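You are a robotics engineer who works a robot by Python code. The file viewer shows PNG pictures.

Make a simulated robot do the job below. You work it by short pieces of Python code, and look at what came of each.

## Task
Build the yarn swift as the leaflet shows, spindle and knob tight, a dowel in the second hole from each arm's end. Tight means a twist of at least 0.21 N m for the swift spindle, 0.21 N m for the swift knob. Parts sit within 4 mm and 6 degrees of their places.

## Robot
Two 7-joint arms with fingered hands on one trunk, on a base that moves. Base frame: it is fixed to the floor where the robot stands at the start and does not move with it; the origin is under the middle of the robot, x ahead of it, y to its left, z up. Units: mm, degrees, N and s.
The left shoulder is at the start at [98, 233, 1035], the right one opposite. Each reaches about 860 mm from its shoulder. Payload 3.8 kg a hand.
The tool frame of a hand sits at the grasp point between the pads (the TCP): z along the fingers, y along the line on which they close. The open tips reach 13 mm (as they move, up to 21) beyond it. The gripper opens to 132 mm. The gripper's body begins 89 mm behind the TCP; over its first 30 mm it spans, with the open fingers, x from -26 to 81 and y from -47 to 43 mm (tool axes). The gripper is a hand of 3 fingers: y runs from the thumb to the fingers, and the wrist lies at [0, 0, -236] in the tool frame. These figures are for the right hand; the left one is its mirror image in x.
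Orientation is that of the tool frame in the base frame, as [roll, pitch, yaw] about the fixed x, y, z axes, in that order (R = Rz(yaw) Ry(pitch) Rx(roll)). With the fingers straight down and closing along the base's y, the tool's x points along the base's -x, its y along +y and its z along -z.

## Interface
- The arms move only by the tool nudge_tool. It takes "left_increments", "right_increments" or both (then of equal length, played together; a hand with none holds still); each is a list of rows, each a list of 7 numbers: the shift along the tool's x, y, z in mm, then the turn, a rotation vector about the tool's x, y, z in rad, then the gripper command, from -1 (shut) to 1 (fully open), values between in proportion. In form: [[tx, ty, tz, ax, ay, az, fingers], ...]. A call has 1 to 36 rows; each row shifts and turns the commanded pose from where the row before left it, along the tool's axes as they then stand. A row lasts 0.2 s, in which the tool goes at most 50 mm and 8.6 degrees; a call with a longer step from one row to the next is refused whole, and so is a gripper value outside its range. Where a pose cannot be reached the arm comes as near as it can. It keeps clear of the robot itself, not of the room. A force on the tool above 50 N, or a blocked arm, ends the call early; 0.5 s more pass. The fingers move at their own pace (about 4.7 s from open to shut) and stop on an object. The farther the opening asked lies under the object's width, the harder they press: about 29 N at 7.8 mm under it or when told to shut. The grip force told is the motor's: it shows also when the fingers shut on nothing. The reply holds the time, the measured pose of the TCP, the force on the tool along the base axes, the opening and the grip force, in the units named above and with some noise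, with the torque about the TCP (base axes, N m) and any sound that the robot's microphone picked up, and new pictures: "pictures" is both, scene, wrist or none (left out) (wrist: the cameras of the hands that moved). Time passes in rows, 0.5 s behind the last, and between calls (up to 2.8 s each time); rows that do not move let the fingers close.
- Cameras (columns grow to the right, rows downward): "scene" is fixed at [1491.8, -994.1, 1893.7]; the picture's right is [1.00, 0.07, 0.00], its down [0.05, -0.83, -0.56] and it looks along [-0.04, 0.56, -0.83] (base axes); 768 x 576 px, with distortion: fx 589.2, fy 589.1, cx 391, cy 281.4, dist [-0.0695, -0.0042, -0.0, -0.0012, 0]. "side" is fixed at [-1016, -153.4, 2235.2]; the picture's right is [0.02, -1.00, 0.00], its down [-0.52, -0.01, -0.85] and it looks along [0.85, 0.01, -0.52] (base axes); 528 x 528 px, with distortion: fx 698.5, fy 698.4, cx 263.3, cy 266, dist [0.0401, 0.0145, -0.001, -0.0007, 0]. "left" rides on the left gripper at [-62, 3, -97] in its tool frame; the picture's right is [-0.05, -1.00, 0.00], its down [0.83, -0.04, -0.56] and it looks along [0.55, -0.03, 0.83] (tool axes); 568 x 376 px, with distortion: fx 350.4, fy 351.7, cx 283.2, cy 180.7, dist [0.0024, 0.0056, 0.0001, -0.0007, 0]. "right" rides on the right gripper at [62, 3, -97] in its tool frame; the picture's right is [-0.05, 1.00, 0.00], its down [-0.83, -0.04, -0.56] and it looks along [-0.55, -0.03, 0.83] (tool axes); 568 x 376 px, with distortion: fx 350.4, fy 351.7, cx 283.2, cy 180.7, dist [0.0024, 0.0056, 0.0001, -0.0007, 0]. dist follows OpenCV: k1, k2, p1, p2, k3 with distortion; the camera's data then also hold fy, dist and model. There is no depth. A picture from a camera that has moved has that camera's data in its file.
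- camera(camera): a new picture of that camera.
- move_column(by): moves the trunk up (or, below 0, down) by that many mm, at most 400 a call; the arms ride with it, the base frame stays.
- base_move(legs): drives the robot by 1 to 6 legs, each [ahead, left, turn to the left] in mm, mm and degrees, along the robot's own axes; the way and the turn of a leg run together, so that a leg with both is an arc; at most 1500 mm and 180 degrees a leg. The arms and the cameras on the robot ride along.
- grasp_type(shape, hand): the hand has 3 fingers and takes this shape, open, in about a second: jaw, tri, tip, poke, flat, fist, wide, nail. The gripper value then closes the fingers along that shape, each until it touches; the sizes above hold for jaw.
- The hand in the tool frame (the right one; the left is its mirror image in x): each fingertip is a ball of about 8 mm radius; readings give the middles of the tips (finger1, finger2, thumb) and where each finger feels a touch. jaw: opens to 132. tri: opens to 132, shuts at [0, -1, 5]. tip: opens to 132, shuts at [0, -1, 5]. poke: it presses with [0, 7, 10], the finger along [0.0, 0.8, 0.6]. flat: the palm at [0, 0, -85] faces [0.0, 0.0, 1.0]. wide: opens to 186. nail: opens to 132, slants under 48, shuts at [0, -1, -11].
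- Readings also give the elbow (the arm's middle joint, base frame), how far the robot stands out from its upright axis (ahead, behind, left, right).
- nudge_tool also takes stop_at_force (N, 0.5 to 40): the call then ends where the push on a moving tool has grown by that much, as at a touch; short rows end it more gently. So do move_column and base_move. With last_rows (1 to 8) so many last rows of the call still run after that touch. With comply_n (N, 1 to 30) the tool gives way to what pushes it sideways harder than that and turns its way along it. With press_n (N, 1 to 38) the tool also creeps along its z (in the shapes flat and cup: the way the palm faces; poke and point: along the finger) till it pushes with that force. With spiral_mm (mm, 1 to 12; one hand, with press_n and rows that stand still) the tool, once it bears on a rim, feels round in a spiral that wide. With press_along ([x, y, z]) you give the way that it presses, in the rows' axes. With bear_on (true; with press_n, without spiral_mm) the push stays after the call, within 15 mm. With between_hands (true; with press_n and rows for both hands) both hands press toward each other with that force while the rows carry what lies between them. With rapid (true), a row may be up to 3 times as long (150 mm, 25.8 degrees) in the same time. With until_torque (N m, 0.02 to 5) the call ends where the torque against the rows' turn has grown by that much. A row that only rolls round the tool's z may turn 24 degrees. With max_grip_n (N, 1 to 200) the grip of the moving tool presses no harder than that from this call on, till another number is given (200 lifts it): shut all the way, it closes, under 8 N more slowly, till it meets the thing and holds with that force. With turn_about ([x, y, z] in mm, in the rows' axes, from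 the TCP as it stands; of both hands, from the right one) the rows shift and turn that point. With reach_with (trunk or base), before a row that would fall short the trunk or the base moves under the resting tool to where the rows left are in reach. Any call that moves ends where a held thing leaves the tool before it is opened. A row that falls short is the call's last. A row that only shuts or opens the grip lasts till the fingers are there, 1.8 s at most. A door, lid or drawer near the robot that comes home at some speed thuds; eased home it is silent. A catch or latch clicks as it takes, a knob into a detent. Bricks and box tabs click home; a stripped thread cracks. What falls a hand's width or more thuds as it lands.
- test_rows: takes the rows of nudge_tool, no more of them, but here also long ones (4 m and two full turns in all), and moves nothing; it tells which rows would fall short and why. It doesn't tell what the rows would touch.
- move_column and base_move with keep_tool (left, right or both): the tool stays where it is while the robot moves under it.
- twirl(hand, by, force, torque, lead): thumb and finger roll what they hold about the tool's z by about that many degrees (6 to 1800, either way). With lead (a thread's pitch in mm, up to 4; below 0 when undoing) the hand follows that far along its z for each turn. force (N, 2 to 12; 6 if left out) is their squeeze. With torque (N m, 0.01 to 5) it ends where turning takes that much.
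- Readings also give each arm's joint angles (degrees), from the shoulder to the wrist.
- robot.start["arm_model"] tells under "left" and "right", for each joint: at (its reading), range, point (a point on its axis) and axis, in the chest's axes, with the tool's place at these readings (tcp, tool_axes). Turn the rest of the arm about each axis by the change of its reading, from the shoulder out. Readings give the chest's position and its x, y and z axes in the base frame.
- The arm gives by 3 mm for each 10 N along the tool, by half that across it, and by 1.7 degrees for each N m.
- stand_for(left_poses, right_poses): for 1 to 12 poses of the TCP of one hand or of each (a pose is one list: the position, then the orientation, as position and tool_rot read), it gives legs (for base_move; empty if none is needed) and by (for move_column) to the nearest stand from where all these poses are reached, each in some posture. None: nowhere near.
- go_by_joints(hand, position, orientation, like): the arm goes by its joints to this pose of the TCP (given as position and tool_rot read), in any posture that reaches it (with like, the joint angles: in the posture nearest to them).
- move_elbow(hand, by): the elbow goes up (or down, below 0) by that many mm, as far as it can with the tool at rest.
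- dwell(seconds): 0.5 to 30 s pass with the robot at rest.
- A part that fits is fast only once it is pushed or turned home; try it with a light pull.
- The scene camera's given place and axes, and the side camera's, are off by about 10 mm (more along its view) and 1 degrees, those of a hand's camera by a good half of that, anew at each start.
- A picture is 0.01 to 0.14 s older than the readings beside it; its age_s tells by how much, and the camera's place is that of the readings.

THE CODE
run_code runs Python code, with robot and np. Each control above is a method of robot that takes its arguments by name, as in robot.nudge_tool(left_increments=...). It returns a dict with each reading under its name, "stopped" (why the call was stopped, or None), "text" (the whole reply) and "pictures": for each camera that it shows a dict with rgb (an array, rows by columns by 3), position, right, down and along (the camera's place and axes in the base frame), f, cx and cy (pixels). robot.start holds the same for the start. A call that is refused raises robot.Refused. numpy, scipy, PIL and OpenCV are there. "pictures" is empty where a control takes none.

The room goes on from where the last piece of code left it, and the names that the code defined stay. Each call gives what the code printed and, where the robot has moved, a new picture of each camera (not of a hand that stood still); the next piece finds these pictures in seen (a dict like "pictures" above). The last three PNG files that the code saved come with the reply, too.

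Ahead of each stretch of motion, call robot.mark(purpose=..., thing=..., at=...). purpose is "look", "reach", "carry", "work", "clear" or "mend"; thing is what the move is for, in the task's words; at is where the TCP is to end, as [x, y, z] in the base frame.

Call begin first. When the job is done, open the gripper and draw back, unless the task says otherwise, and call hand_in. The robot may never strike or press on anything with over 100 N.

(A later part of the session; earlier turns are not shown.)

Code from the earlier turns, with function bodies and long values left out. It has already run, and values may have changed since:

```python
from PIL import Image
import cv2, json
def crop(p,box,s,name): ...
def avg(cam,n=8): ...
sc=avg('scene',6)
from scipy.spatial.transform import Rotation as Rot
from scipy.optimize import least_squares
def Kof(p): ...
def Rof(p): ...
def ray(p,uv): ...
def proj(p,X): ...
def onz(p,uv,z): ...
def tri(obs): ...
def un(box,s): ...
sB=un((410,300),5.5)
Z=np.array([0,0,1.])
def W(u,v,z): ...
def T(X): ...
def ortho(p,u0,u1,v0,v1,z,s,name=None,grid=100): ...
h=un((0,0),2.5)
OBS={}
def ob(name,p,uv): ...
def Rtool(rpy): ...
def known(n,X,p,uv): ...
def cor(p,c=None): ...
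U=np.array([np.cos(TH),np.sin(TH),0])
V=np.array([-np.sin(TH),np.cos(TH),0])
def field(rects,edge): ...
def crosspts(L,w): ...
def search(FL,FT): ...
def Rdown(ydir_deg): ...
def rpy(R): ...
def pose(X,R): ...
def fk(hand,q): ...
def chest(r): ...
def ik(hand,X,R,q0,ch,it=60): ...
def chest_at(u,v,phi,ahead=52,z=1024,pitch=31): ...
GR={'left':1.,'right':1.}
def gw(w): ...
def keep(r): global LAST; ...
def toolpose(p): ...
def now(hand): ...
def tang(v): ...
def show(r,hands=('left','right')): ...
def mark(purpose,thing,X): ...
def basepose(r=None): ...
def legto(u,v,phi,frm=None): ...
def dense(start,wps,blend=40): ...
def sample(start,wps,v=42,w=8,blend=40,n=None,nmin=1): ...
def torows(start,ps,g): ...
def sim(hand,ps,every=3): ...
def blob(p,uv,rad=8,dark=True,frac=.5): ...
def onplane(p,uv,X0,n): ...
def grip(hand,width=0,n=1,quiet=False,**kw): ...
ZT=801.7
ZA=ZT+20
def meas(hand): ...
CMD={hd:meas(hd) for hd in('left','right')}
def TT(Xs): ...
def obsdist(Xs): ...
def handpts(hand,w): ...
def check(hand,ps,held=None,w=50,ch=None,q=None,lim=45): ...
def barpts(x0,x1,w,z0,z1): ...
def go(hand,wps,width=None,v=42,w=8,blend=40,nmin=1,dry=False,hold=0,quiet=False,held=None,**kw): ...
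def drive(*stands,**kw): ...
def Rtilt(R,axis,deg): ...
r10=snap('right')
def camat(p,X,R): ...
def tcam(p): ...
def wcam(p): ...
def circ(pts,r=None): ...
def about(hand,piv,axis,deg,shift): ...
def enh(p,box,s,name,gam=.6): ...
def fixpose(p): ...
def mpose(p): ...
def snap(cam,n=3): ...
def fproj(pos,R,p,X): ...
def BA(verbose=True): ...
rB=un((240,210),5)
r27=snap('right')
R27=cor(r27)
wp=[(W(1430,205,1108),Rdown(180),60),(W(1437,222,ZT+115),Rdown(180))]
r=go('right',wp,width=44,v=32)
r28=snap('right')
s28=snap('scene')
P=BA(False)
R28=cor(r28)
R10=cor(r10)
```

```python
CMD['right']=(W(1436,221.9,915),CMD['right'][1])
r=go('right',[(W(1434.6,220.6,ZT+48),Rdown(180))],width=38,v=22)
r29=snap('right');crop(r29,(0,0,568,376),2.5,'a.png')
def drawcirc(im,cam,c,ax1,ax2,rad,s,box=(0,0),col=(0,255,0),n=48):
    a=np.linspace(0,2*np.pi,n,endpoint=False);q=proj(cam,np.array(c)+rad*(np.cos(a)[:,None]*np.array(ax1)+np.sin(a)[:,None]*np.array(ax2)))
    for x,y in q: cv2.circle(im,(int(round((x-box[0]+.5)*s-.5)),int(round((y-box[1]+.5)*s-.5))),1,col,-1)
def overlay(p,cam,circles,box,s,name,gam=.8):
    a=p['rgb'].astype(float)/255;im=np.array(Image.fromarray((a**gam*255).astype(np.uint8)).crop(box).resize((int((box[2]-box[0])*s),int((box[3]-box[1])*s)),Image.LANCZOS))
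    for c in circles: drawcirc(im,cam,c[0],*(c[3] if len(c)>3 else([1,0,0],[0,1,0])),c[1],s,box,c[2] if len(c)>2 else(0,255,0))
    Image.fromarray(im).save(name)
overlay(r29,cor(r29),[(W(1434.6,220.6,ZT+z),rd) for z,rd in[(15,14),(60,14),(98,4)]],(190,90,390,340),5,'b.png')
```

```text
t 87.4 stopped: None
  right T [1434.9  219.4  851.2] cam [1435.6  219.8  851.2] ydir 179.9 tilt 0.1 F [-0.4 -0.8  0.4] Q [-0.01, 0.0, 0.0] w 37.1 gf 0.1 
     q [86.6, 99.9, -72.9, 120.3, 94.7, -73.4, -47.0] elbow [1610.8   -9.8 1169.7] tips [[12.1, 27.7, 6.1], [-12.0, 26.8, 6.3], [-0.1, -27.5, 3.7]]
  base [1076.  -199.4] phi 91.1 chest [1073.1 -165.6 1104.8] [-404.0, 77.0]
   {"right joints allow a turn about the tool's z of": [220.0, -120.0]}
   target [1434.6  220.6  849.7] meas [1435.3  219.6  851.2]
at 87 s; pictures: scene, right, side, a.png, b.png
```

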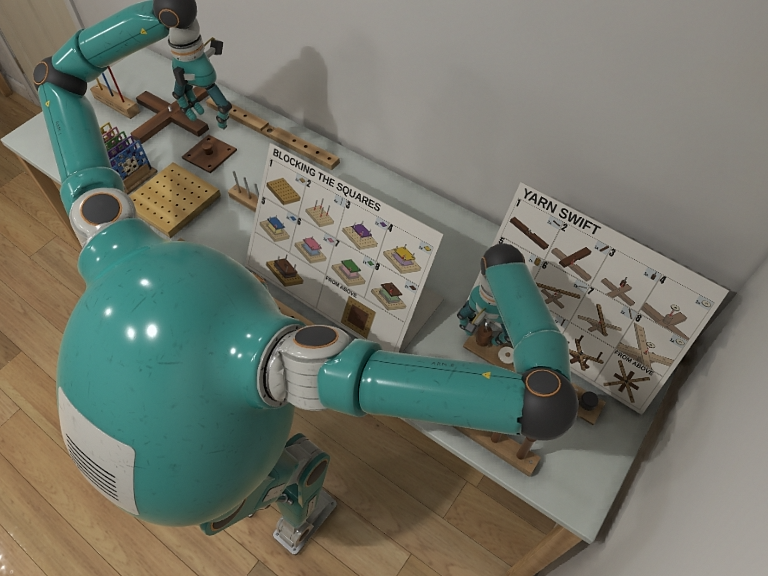

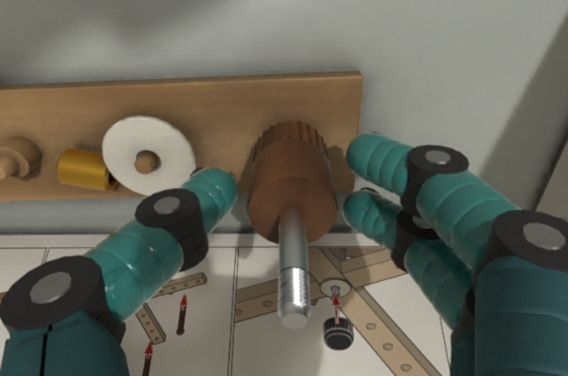

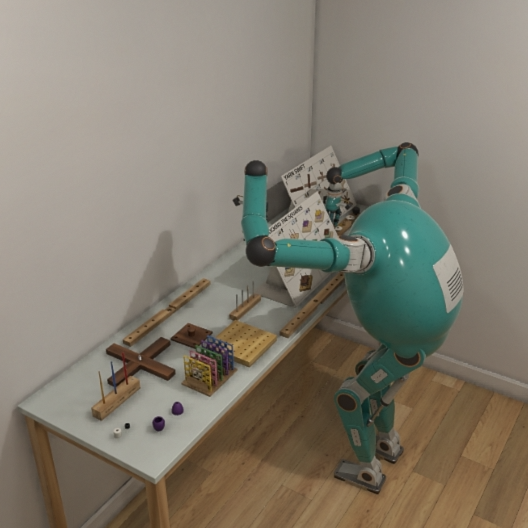

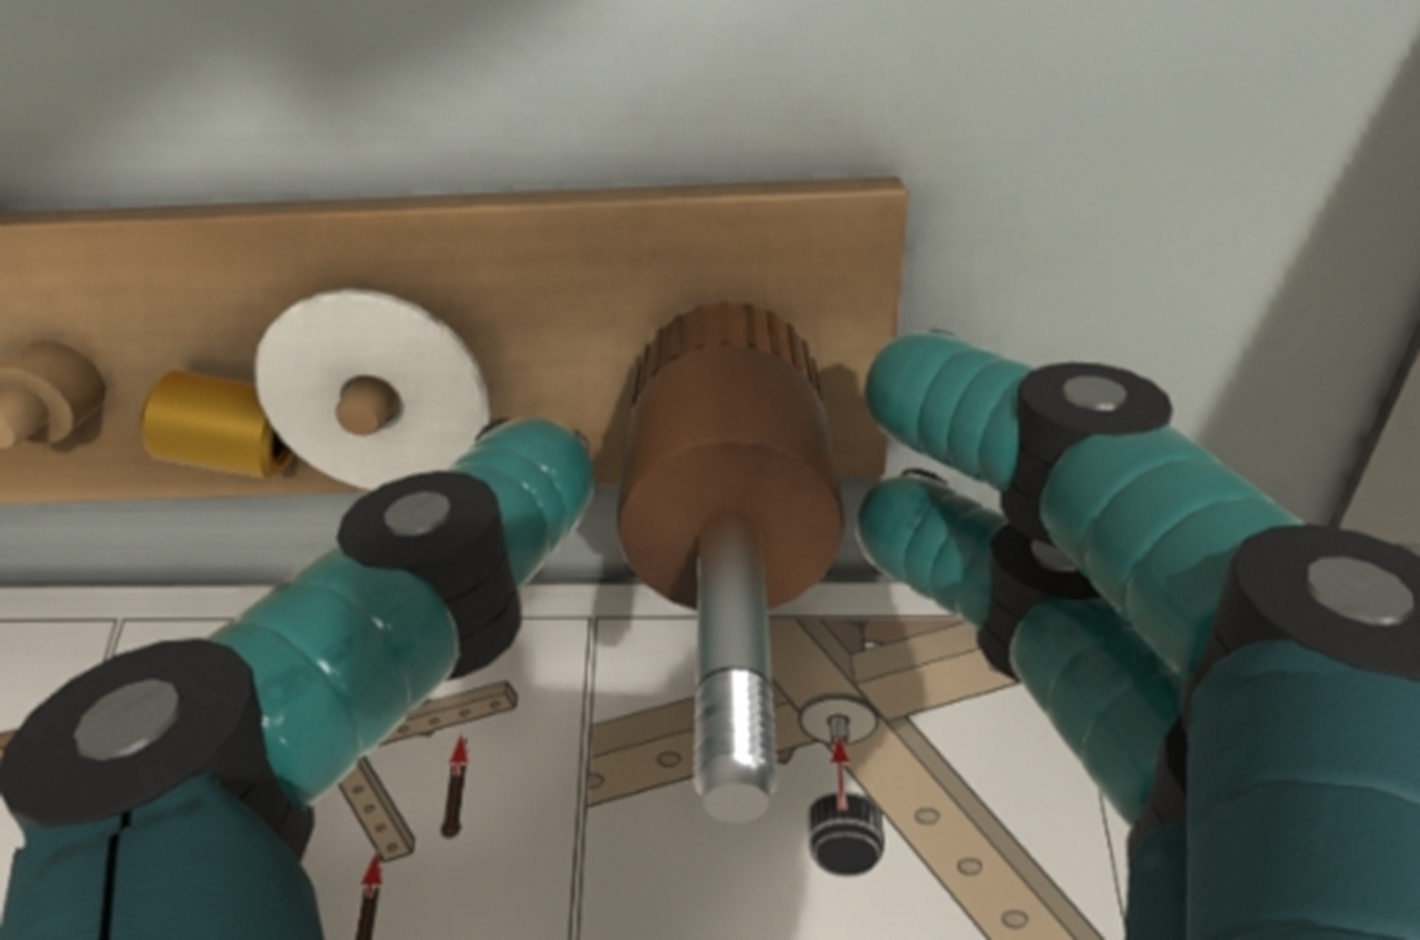

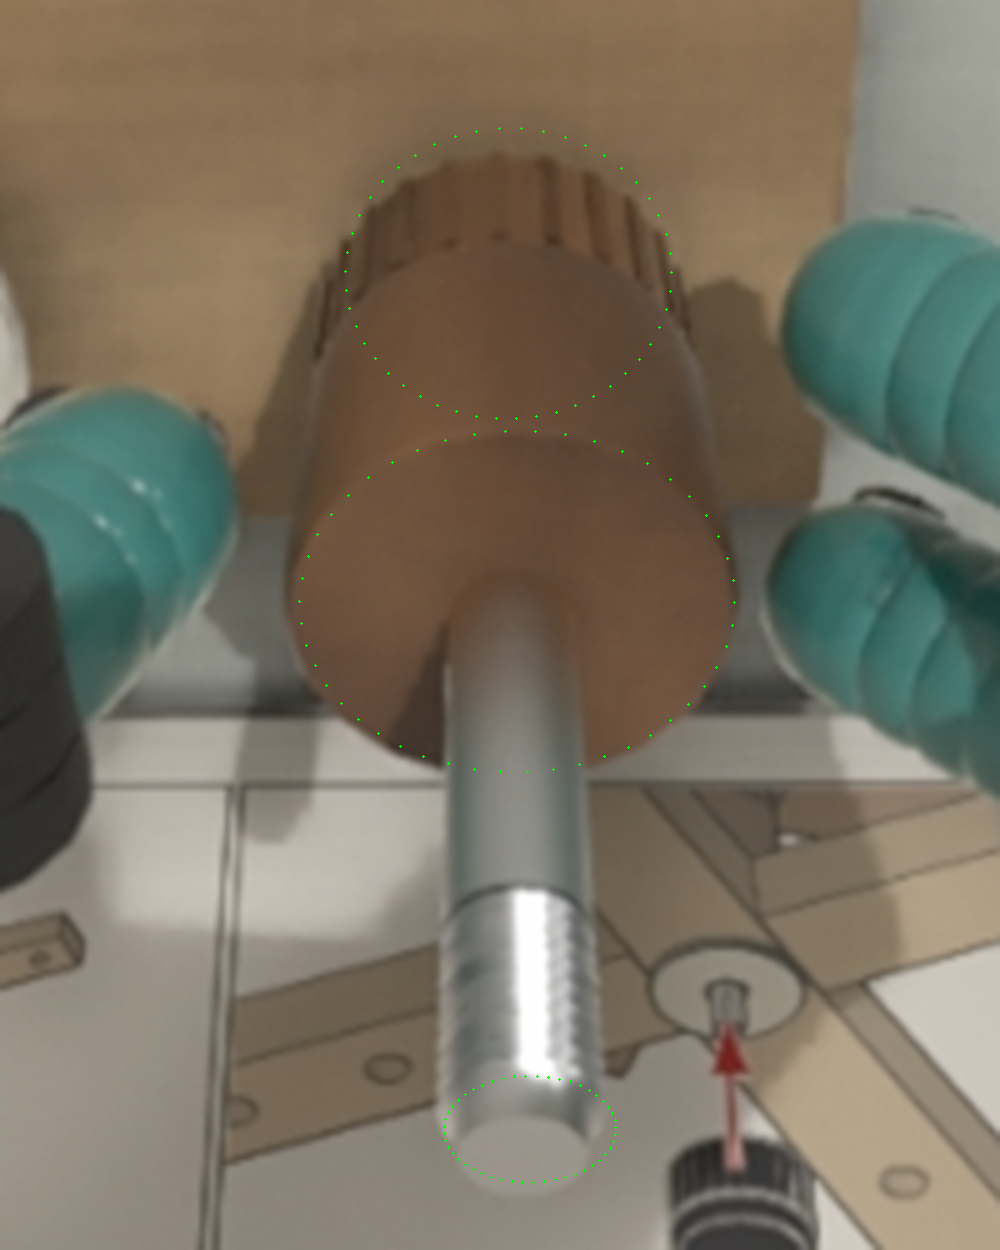

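```python
X,R=CMD['right']
r=go('right',[(X+.8*V,None)],width=31,quiet=True)
r=grip('right',0);r30=snap('right')
mark('carry','swift spindle',W(346,351,ZT+62))
X,R=CMD['right']
r=go('right',[(X+22*Z,None)],v=8,stop_at_force=8)
r31=snap('right');crop(r30,(0,0,568,376),2.5,'a.png');crop(r31,(0,0,568,376),2.5,'b.png')
```

```text
t 89.4 stopped: None
  right T [1435.2  221.9  850.6] cam [1436.3  220.6  851.9] ydir 179.9 tilt 0.1 F [ 0.8 -0.1  0.1] Q [-0.02, -0.02, 0.01] w 22.4 gf 20.7 
     q [86.6, 99.7, -72.8, 120.2, 94.7, -73.5, -46.9] elbow [1608.2   -9.1 1169.3] tips [[12.4, 17.2, 4.3], [-12.3, 18.9, 4.9], [0.4, -19.0, 3.0]]
  base [1076.  -199.4] phi 91.1 chest [1073.2 -165.7 1104.8] [-404.0, 77.0]
   {'left_mean force': [-0.06, 0.18, 0.1], 'right_mean force': [0.29, -0.19, -0.08], 'right_touch': [[8.1, 13.5, 6.0], [-9.4, 15.2, 4.1], [-2.0, -13.6, 4.2]], "right joints allow a turn about the tool's z of": [220.0, -120.0]}
t 90.9 stopped: None
  right T [1434.5  221.   874.1] cam [1435.3  221.4  874.2] ydir 179.9 tilt 0.2 F [-0.6 -0.1 -0.7] Q [0.01, 0.06, 0.01] w 22.5 gf 20.0 
     q [88.4, 101.1, -70.8, 120.4, 97.3, -76.5, -47.7] elbow [1608.4  -15.7 1174.3] tips [[12.4, 17.2, 4.3], [-12.3, 18.9, 4.9], [0.4, -19.0, 3.0]]
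  base [1076.  -199.4] phi 91.1 chest [1073.1 -165.6 1104.8] [-404.0, 77.0]
   {'right_touch': [[8.6, 13.2, 5.0], [-9.0, 15.2, 5.4], [-1.8, -13.4, 3.9]], "right joints allow a turn about the tool's z of": [220.0, -120.0]}
   target [1434.6  221.4  871.7] meas [1434.9  221.2  874.2]
at 91 s; pictures: scene, right, side, a.png, b.png
```

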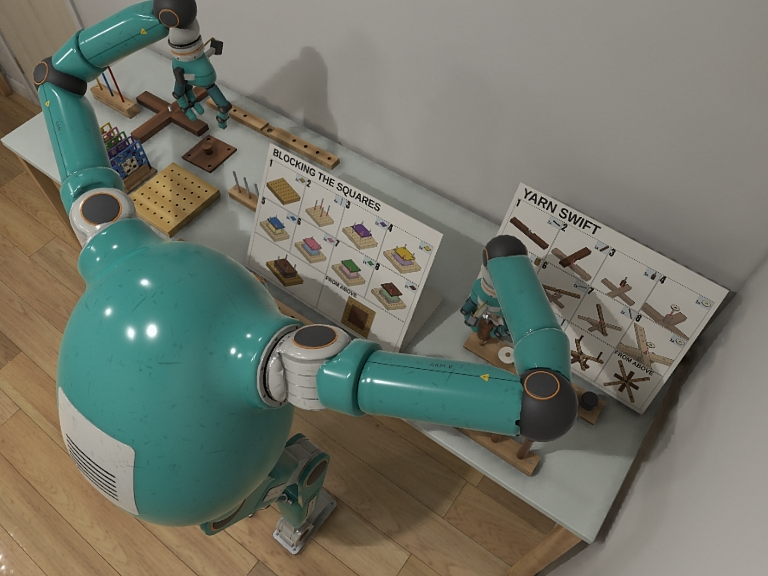

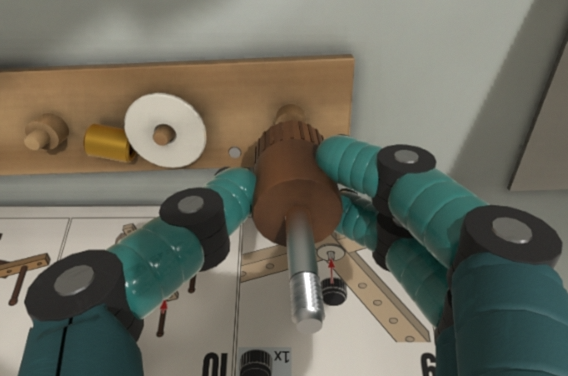

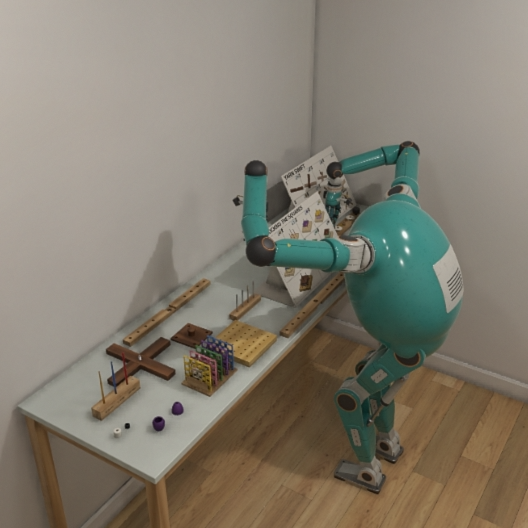

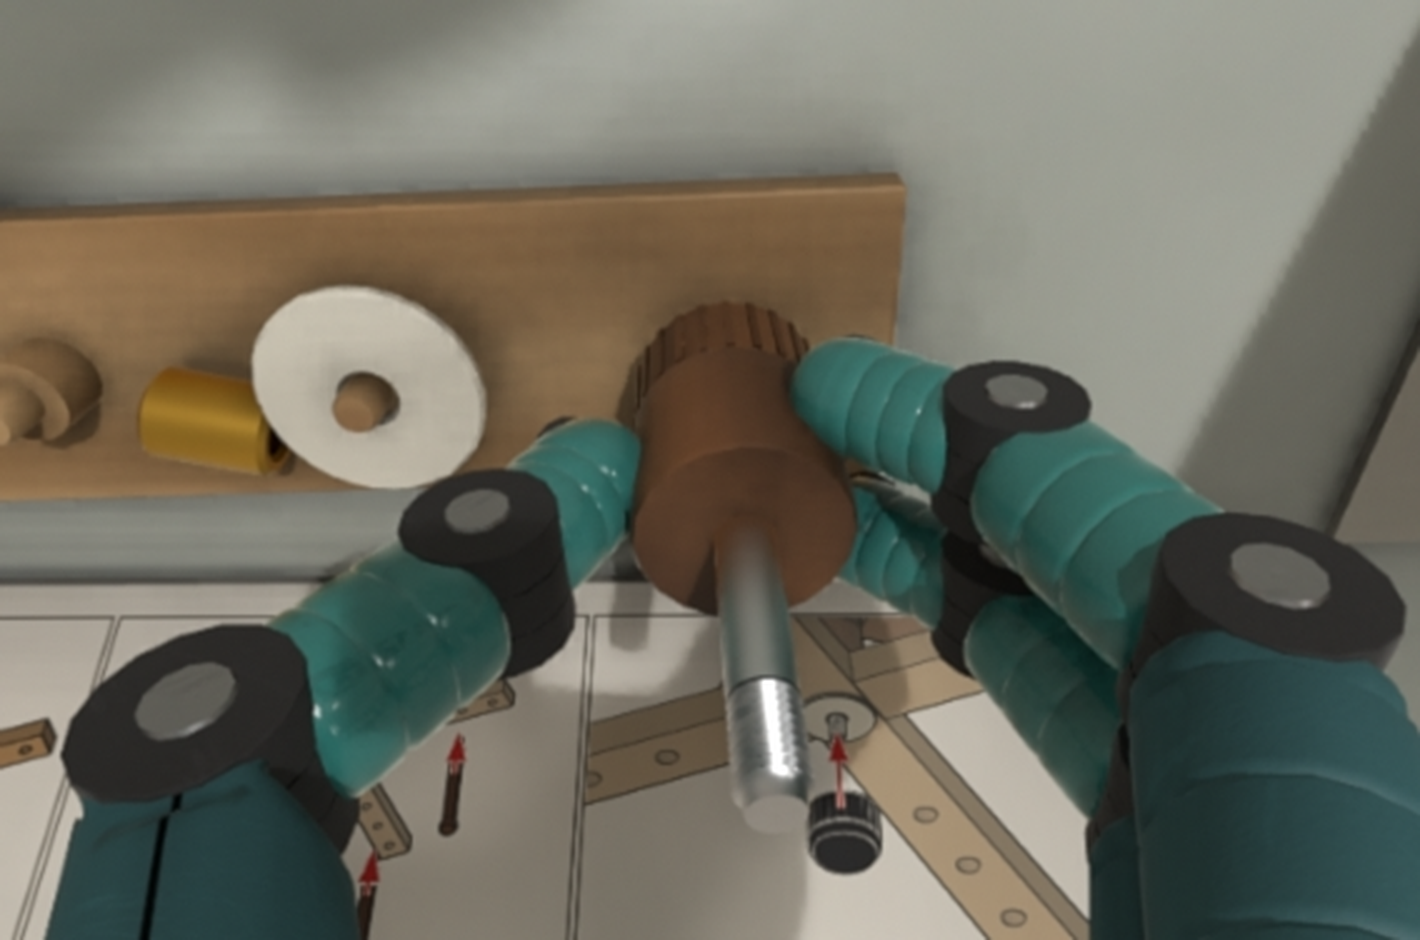

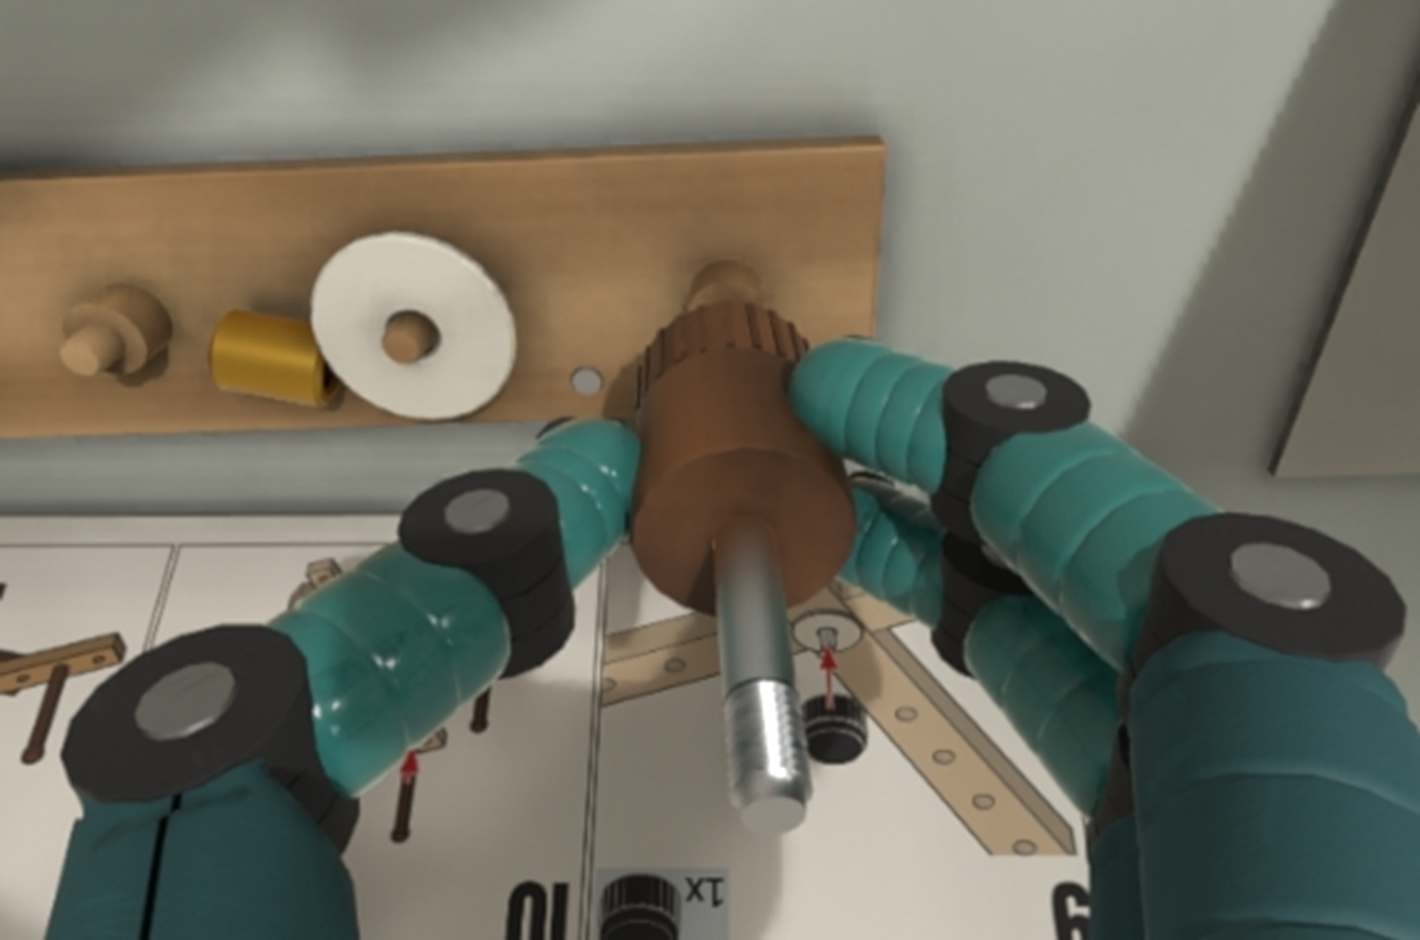

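```python
for n,q in dict(pb_FL=(907,191),wash1=(359,411)).items(): ob(n,r29,h(*q))
for n,q in dict(pb_FL=(885,144),wash1=(403,343),pb_s1=(586,380),peg3=(82,355)).items(): ob(n,r31,h(*q))
for n,qs in dict(lf_a=[(r28,(879,580)),(r29,(927,815)),(r30,(925,813)),(r31,(906,713))],lf_b=[(r28,(944,649)),(r29,(1015,917)),(r30,(1014,916)),(r31,(984,800))],lf_c=[(r28,(682,541)),(r29,(669,758)),(r30,(666,756)),(r31,(675,664))],plB=[(r28,(1199,385)),(r31,(1275,476))]).items():
    for p,q in qs: ob(n,p,h(*q))
P=BA(False)
for n in('wash1','pb_FL','pb_s1','peg3','plB'): print(n,TT(P[n])[0])
def fitrev(cam,obs,x0,prior=None):
    "obs: (uv, s along axis, radius); axis origin x[:3], direction tilt x[3:5] (deg) about -z of frame sign sg"
    def axis(x): a=np.array([np.tan(np.radians(x[3])),np.tan(np.radians(x[4])),x0[5]]);return a/np.linalg.norm(a)
    def f(x):
        a=axis(x);r=[]
        for uv,s,rad in obs:
            if s is None:
                o,d=ray(cam,uv);n=np.cross(d,a);r.append(abs((x[:3]-o)@n)/np.linalg.norm(n)-rad);continue
            c=x[:3]+s*a;q=onplane(cam,uv,c,a)-c
            r+= list(q[:2]) if rad==0 else [np.linalg.norm(q)-rad]
        if prior is not None: r+=list((x-np.array(x0[:5]))*np.array(prior))
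        return np.array(r)
    s=least_squares(f,np.array(x0[:5],float));return s.x,axis(s.x),s.fun.round(2)
R29=cor(r29);R28=cor(r28)
print('top',TT(tri([(R28,h(732,419)),(R29,h(735,802))])[0]))
for z in(59,60,61,62): print(z,circ([T(onz(R29,h(*q),ZT+z)) for q in[(617,520),(635,570),(690,606),(775,606),(825,570),(843,520),(730,441)]]),circ([T(onz(R28,h(*q),ZT+z)) for q in[(652,300),(660,337),(690,366),(765,366),(795,342),(807,305)]]))
for z in(16,18,20,22): print(z,T(onz(R29,h(725,302),ZT+z)),T(onz(R28,h(725,173),ZT+z)))
wp=[(W(1433,215,ZT+140),None,50),(W(1380,112,1020),Rdown(180))]
go('right',wp,dry=True)
r=go('right',wp,v=36,quiet=True)
r=drive((415,-195,90));print(r['text'][:300])
r32=snap('right');s32=snap('scene');d32=snap('side');l32=snap('left');enh(r32,(230,105,360,345),5,'a.png',.7)
```

```text
scene [1.02, 0.56, 6.66, 0.8, -0.52, -0.46] +- [2.08, 1.79, 1.76, 0.08, 0.09, 0.05]
side [-4.96, 5.2, 2.98, 0.62, -0.25, 0.17] +- [2.88, 3.21, 2.86, 0.07, 0.07, 0.07]
left [0.15, 3.09, -4.35, 0.21, -0.29, 0.3] +- [0.5, 0.39, 0.43, 0.1, 0.12, 0.08]
right [-2.06, -5.79, -6.1, -0.05, -0.07, -0.57] +- [0.46, 0.43, 0.46, 0.08, 0.09, 0.08]
wash1 [1495.3  221.3   25.6]
pb_FL [1405.1  194.8    6.5]
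pb_s1 [1465.4  239.5    9.8]
peg3 [1554.   220.5   27.4]
plB [1310.5  273.4    5.8]
top [[1434.9  221.    98.9]]
59 (array([1435. ,  221.5]), np.float64(14.453730778757663)) (array([1434.7,  220.8]), np.float64(14.672198275765869))
60 (array([1435. ,  220.7]), np.float64(14.291771902397663)) (array([1434.7,  220.3]), np.float64(14.576211224922252))
61 (array([1435. ,  219.9]), np.float64(14.129813026110487)) (array([1434.7,  219.9]), np.float64(14.480224173949853))
62 (array([1434.9,  219.1]), np.float64(13.967854149765317)) (array([1434.7,  219.4]), np.float64(14.384237123056522))
16 [1434.8  208.4  817.7] [1434.7  208.3  817.7]
18 [1434.8  207.5  819.7] [1434.7  207.7  819.7]
20 [1434.8  206.6  821.7] [1434.7  207.1  821.7]
22 [1434.8  205.7  823.7] [1434.7  206.5  823.7]
ikerr 0.2 q [106. 112. -56. 138. 121. -95. -34.] elbow [1611.2  -73.3 1216. ] [((43, 9), ('hand', 'leafB'))]
7 every row is in reach
t 98.9 stopped: None
  left T [ 117.2  179.2 1116.4] cam [ 117.4  181.5 1115.8] ydir -175.2 tilt 0.1 F [ 0.7 -0.5 -0.5] Q [-0.0, -0.04, -0.03] w 51.9 gf 0.1 
     q [112.4, 89.6, -47.0, 113.6, -59.5, 115.1, -25.5] elbow [ -95.5   27.2 1210.4] tips [[-12.7, 32.8, 5.1], [11.9, 33.5, 5.4], [0.1, -34.7, 4.4]]
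  right T [ 717.9  111.1 1022.1] cam [ 716.5  110.2 1023.3] ydir 179.7 tilt 0.1 F [ 0.1 -0.9 -0.7] Q [-0.0, -0.04, 0.0] w 21.8 gf 20.7 
     q [103.2, 112.4, -53.0, 137.8, 121.4, -94.8, -34.1] elbow [ 946.3  -75.5 1219.3] tips [[11.9, 16.3, 4.6], [-12.3, 18.9, 4.9], [-0.6, -19.5, 3.8]]
  base [ 406.1 -196.3] phi 91.0 chest [ 407.8 -165.2 1106.6] [-404.0, 77.0]
   {'right_touch': [[8.6, 12.1, 4.7], [-8.9, 14.5, 4.9], [-2.1, -14.4, 3.9]]}
t: 98.9
left_position: [480.1, 261.2, 1116.4]
left_tool_rot: [-179.9, 0.0, -116.3]
left_wrist_force: [0.3, -0.8, -0.5]
left_torque: [-0.02, -0.03, -0.03]
left_width: 51.9
left_grip_force: 0.1
left_shape: jaw
left_fingertips: [[-12.7, 32.8, 5.1], [11.9, 33.5, 5.4], [0.1, -34.7, 4.4]]
left_joint angle
at 99 s; pictures: scene, right, left, side, a.png
```

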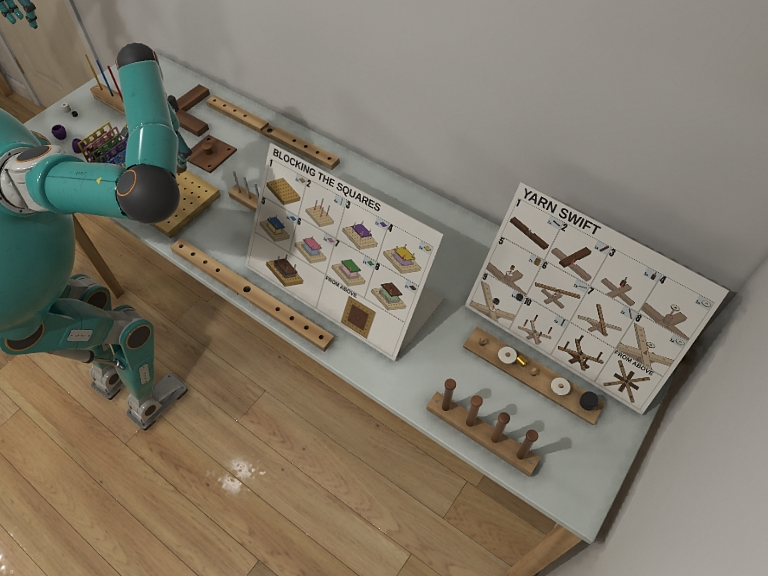

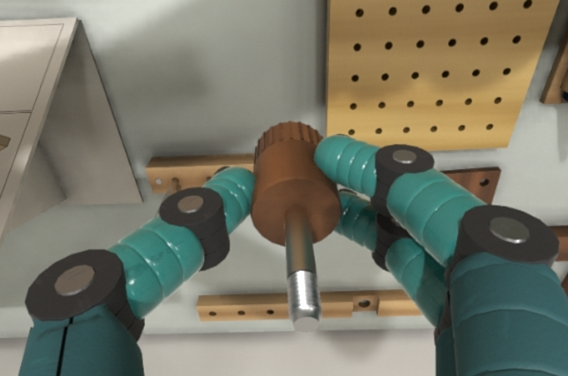

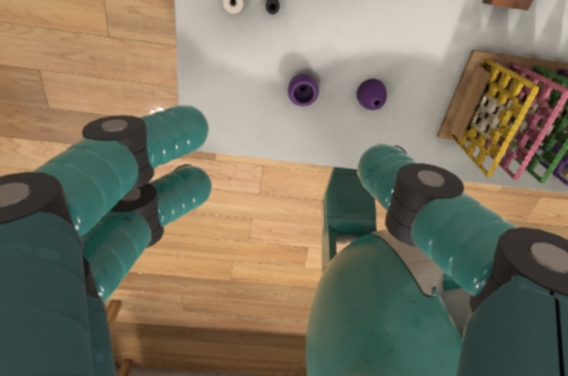

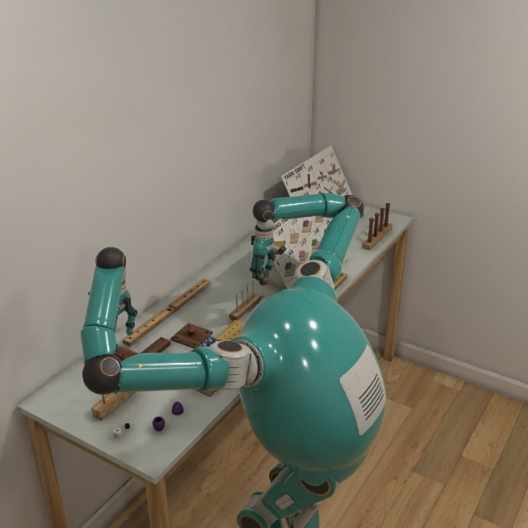

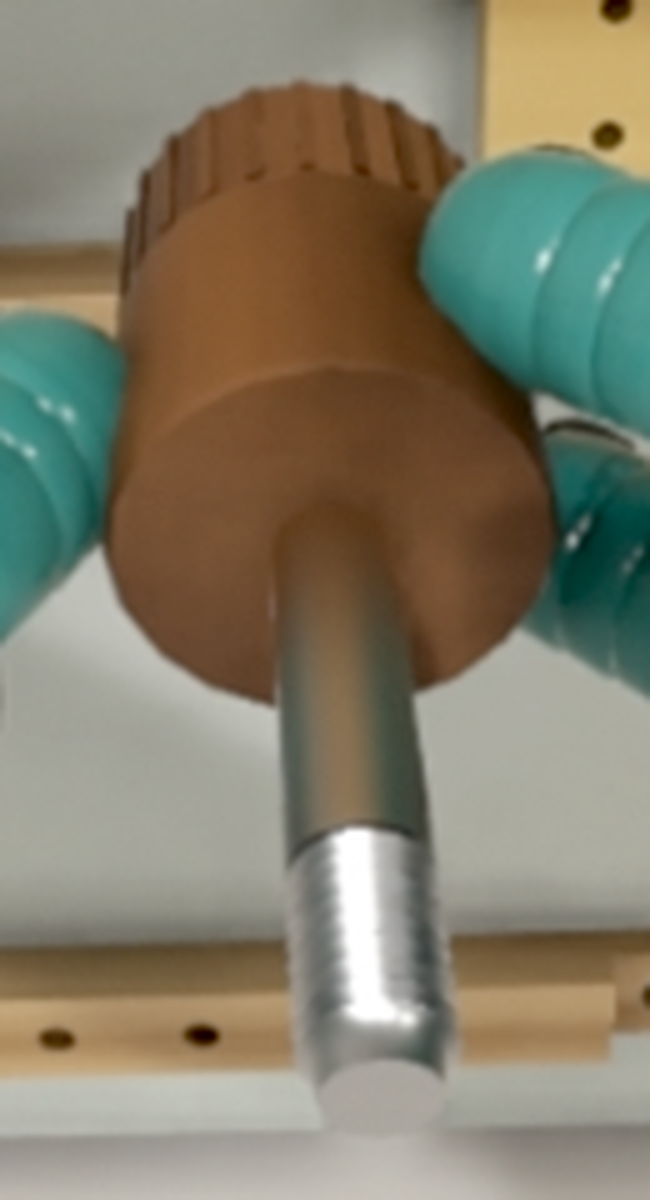

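```python
TR=tcam(r32);g=un((230,105),5)
o29=[(h(*q),40,14.3) for q in[(617,520),(635,570),(690,606),(775,606),(825,570),(843,520),(730,441)]]+[(h(725,302),0,14.3),(h(735,802),79,0)]
x,a,res=fitrev(TR,o29,[0,0,29.5,0,0,-1],[0,0,.5,0,0]);print(x,res)
o32=[(g(*q),40,14.3) for q in[(107,540),(130,620),(200,682),(270,703),(425,689),(510,635),(556,530),(330,366)]]+[(g(305,82),0,14.3),(g(382,1097),79,0),(g(292,870),None,4),(g(431,850),None,4),(g(118,330),None,14.3)]
x,a,res=fitrev(TR,o32,[0,0,29.5,0,0,-1],[0,0,.5,0,0]);print(x,res)
def align(R,a_tool,tgt=Z):
    aw=R@a_tool;ax=np.cross(aw,tgt);return Rot.from_rotvec(ax/np.linalg.norm(ax)*np.arctan2(np.linalg.norm(ax),aw@tgt)).as_matrix()@R
Rs=align(Rdown(180),a);bS=x[:3].copy();aS=a
Xs=W(346,351,ZT+95)-Rs@bS
wp=[(W(420,310,1010),Rs,80),(Xs,Rs)]
go('right',wp,dry=True)
r=go('right',wp,v=38,hold=1)
r33=snap('right',5);d33=snap('side');crop(r33,(0,0,568,376),2.5,'a.png');enh(r33,(230,60,360,150),10,'b.png',.7)
```

```text
[-1.1  0.4 29.6 -0.3 -0.1] [ 0.4 -0.1 -0.3  0.  -0.1  0.2 -0.2 -0.2 -0.   0.  -0.   0.   0.1 -0.  -0. ]
[-1.2 -0.1 29.2 -0.9  2.4] [ 0.1  0.   0.  -0.2 -0.   0.2  0.3  0.  -0.1 -0.  -0.1 -0.3 -0.3  0.3 -0.  -0.  -0.1 -0.   0. ]
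ikerr 0.3 q [115.  27. -71.  69.  92. -92. -22.] elbow [ 620.8  206.8 1137.9] []
13 every row is in reach
t 102.6 stopped: None
  right T [348.1 350.  926.2] cam [349.5 350.2 926.6] ydir 179.7 tilt 2.5 F [-0.5  0.5  0.3] Q [0.0, 0.0, -0.02] w 21.9 gf 20.5 
     q [114.8, 26.7, -70.9, 68.5, 92.0, -92.1, -22.3] elbow [ 620.1  206.6 1136.8] tips [[12.9, 16.2, 3.9], [-12.3, 18.9, 4.9], [-0.6, -19.5, 3.8]]
  base [ 406.3 -196.3] phi 91.0 chest [ 409.5 -164.7 1106.7] [-404.0, 77.0]
   {'right_touch': [[7.8, 12.7, 4.3], [-9.8, 13.8, 5.7], [-1.7, -14.3, 4.2]], "right joints allow a turn about the tool's z of": [190.0, -150.0]}
   target [347.1 349.4 925.9] meas [348.8 350.1 926.4]
at 103 s; pictures: scene, right, side, a.png, b.png
```

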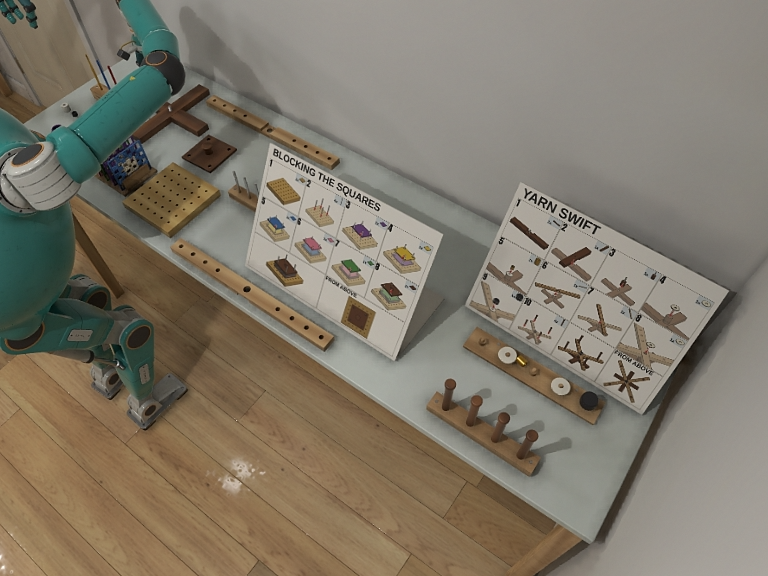

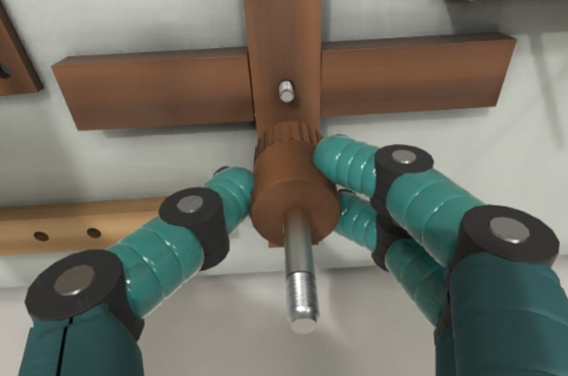

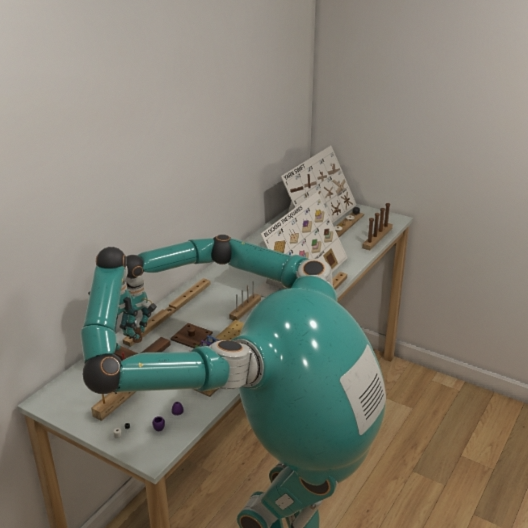

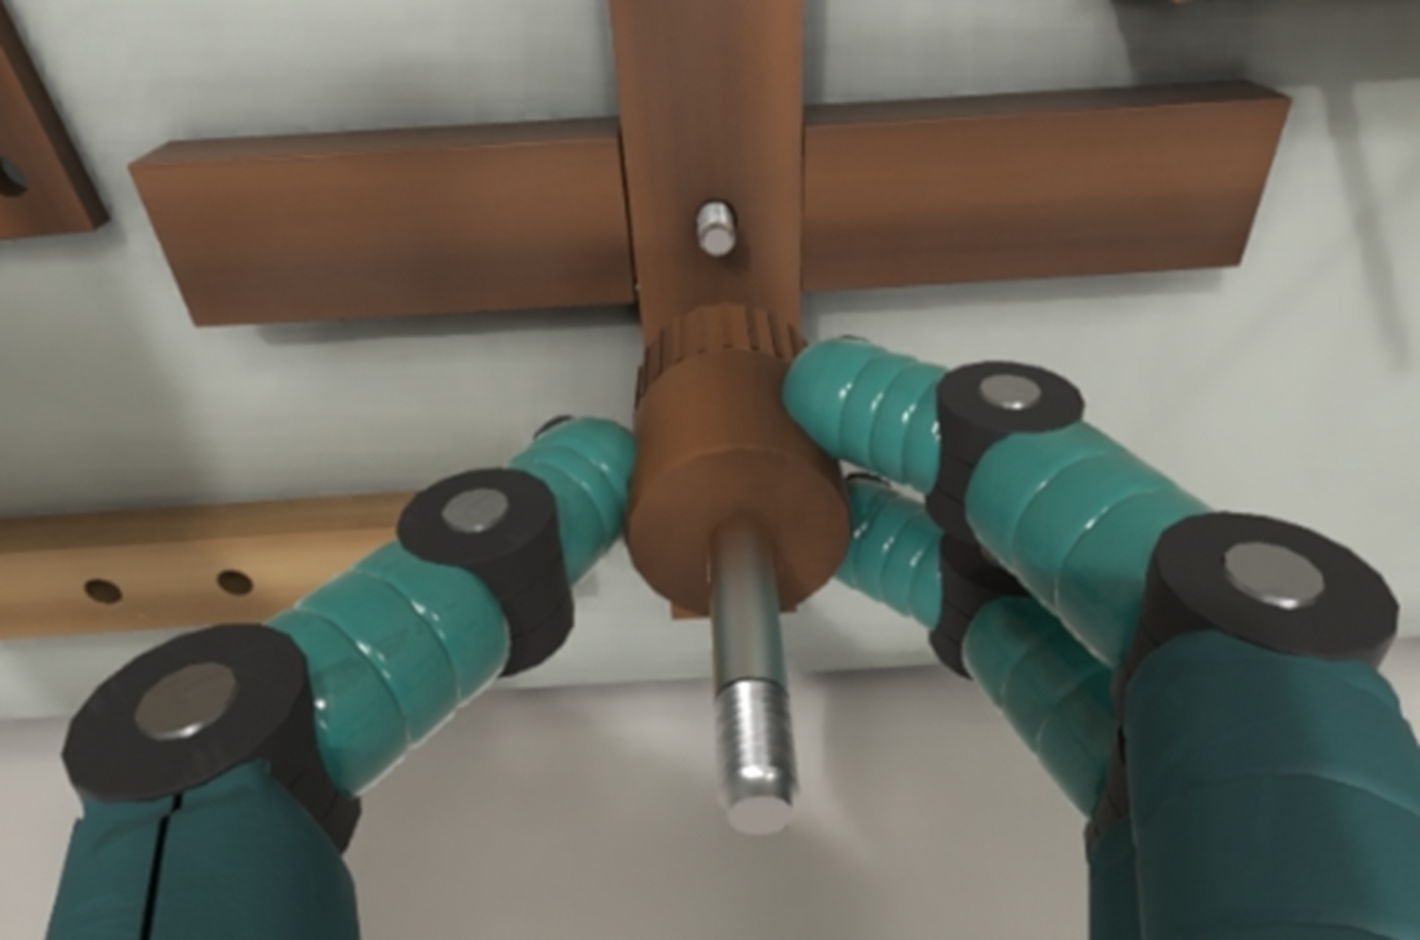

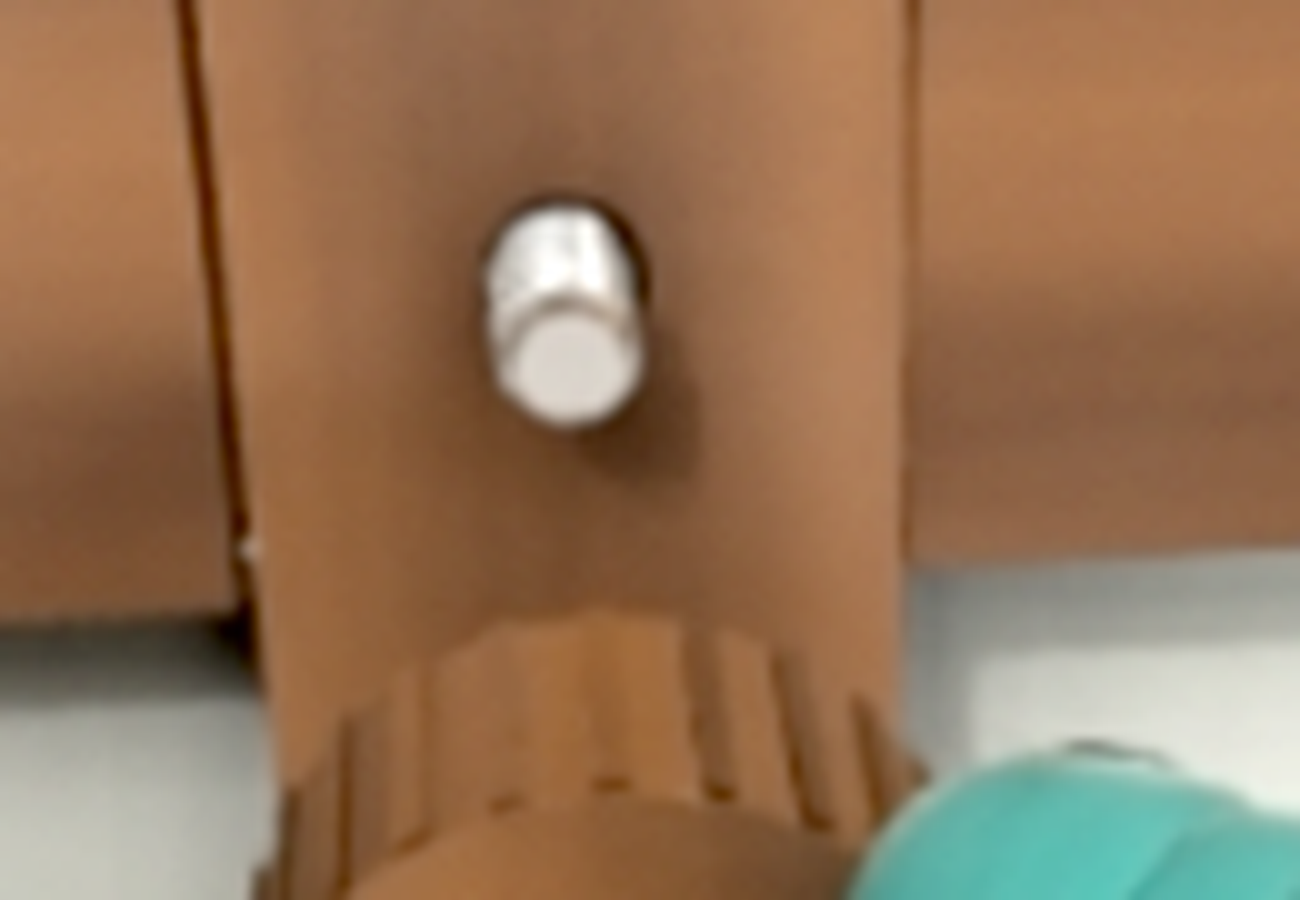

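```python
R33=cor(r33);X,R=toolpose(r33)
c=np.array([T(onz(R33,h(*q),ZA)) for q in[(129,164),(196,326),(1239,265),(1291,98)]]);print(c,c.mean(0),np.linalg.norm(c[0]-c[3]),np.linalg.norm(c[1]-c[2]))
g=un((230,60),10);stud=onz(R33,g(570,368),ZT+33.3);print('stud',T(stud))
o33=[(h(*q),40,14.3) for q in[(626,530),(640,577),(672,603),(800,603),(832,575),(850,527),(738,447)]]+[(g(600,614),0,14.3),(h(759,814),79,0),(h(715,690),None,4),(h(787,690),None,4)]
x,a,res=fitrev(TR,o33,[0,0,29.3,0,0,-1],[0,0,.5,0,0]);print(x,res);bS=x[:3].copy();aS=a
b=X+R@bS;print('bottom',T(b),'axis',(R@a)@U*57.3,(R@a)@V*57.3)
def servo(hand,p,b_tool,a_tool,target,tgt_axis=Z):
    "commanded pose that brings tool point b to target and tool axis a to tgt_axis, relative to picture p"
    X,R=toolpose(p);Xc,Rc=CMD[hand]
    Q=np.eye(3) if a_tool is None else align(R,a_tool,tgt_axis)@R.T
    Rn=Q@Rc;return Xc+Rc@b_tool+(target-(X+R@b_tool))-Rn@b_tool,Rn
tg=(stud+W(*c.mean(0)))/2;tg[2]=ZT+37
r=go('right',[servo('right',r33,bS,aS,tg)],v=18,hold=1)
r34=snap('right',5);crop(r34,(0,0,568,376),2.5,'a.png')
```

```text
[[476.1 330.3 821.7]
 [476.4 370.1 821.7]
 [215.6 370.7 821.7]
 [215.6 331.2 821.7]] [345.9 350.5 821.7] 260.4802716173893 260.83417703444206
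stud [346.2 351.2 835. ]
[-1.2  0.1 29.  -1.   1.7] [ 0.2  0.1 -0.1  0.2 -0.1  0.1  0.   0.   0.  -0.1 -0.3 -0.1 -0.   0.  -0.1 -0.   0. ]
bottom [347.5 351.7 897.4] axis 0.7312670131735793 0.2713596095025609
t 104.0 stopped: None
  right T [346.8 348.1 866.5] cam [346.2 348.6 867.6] ydir -179.8 tilt 2.1 F [-0.2  1.1 -0.3] Q [-0.0, -0.01, 0.01] w 21.8 gf 20.3 
     q [109.7, 24.9, -73.2, 69.3, 87.4, -87.8, -21.8] elbow [ 618.8  207.  1101.7] tips [[12.9, 16.2, 3.9], [-12.3, 18.9, 4.9], [-0.6, -19.5, 3.8]]
  base [ 406.3 -196.3] phi 91.0 chest [ 409.6 -164.7 1106.7] [-404.0, 77.0]
   {'right_touch': [[8.3, 11.6, 4.1], [-8.5, 14.1, 5.7], [-1.7, -14.0, 4.4]], "right joints allow a turn about the tool's z of": [190.0, -150.0]}
   target [345.3 348.5 867.1] meas [346.5 348.3 867.1]
at 104 s; pictures: scene, right, side, a.png
```

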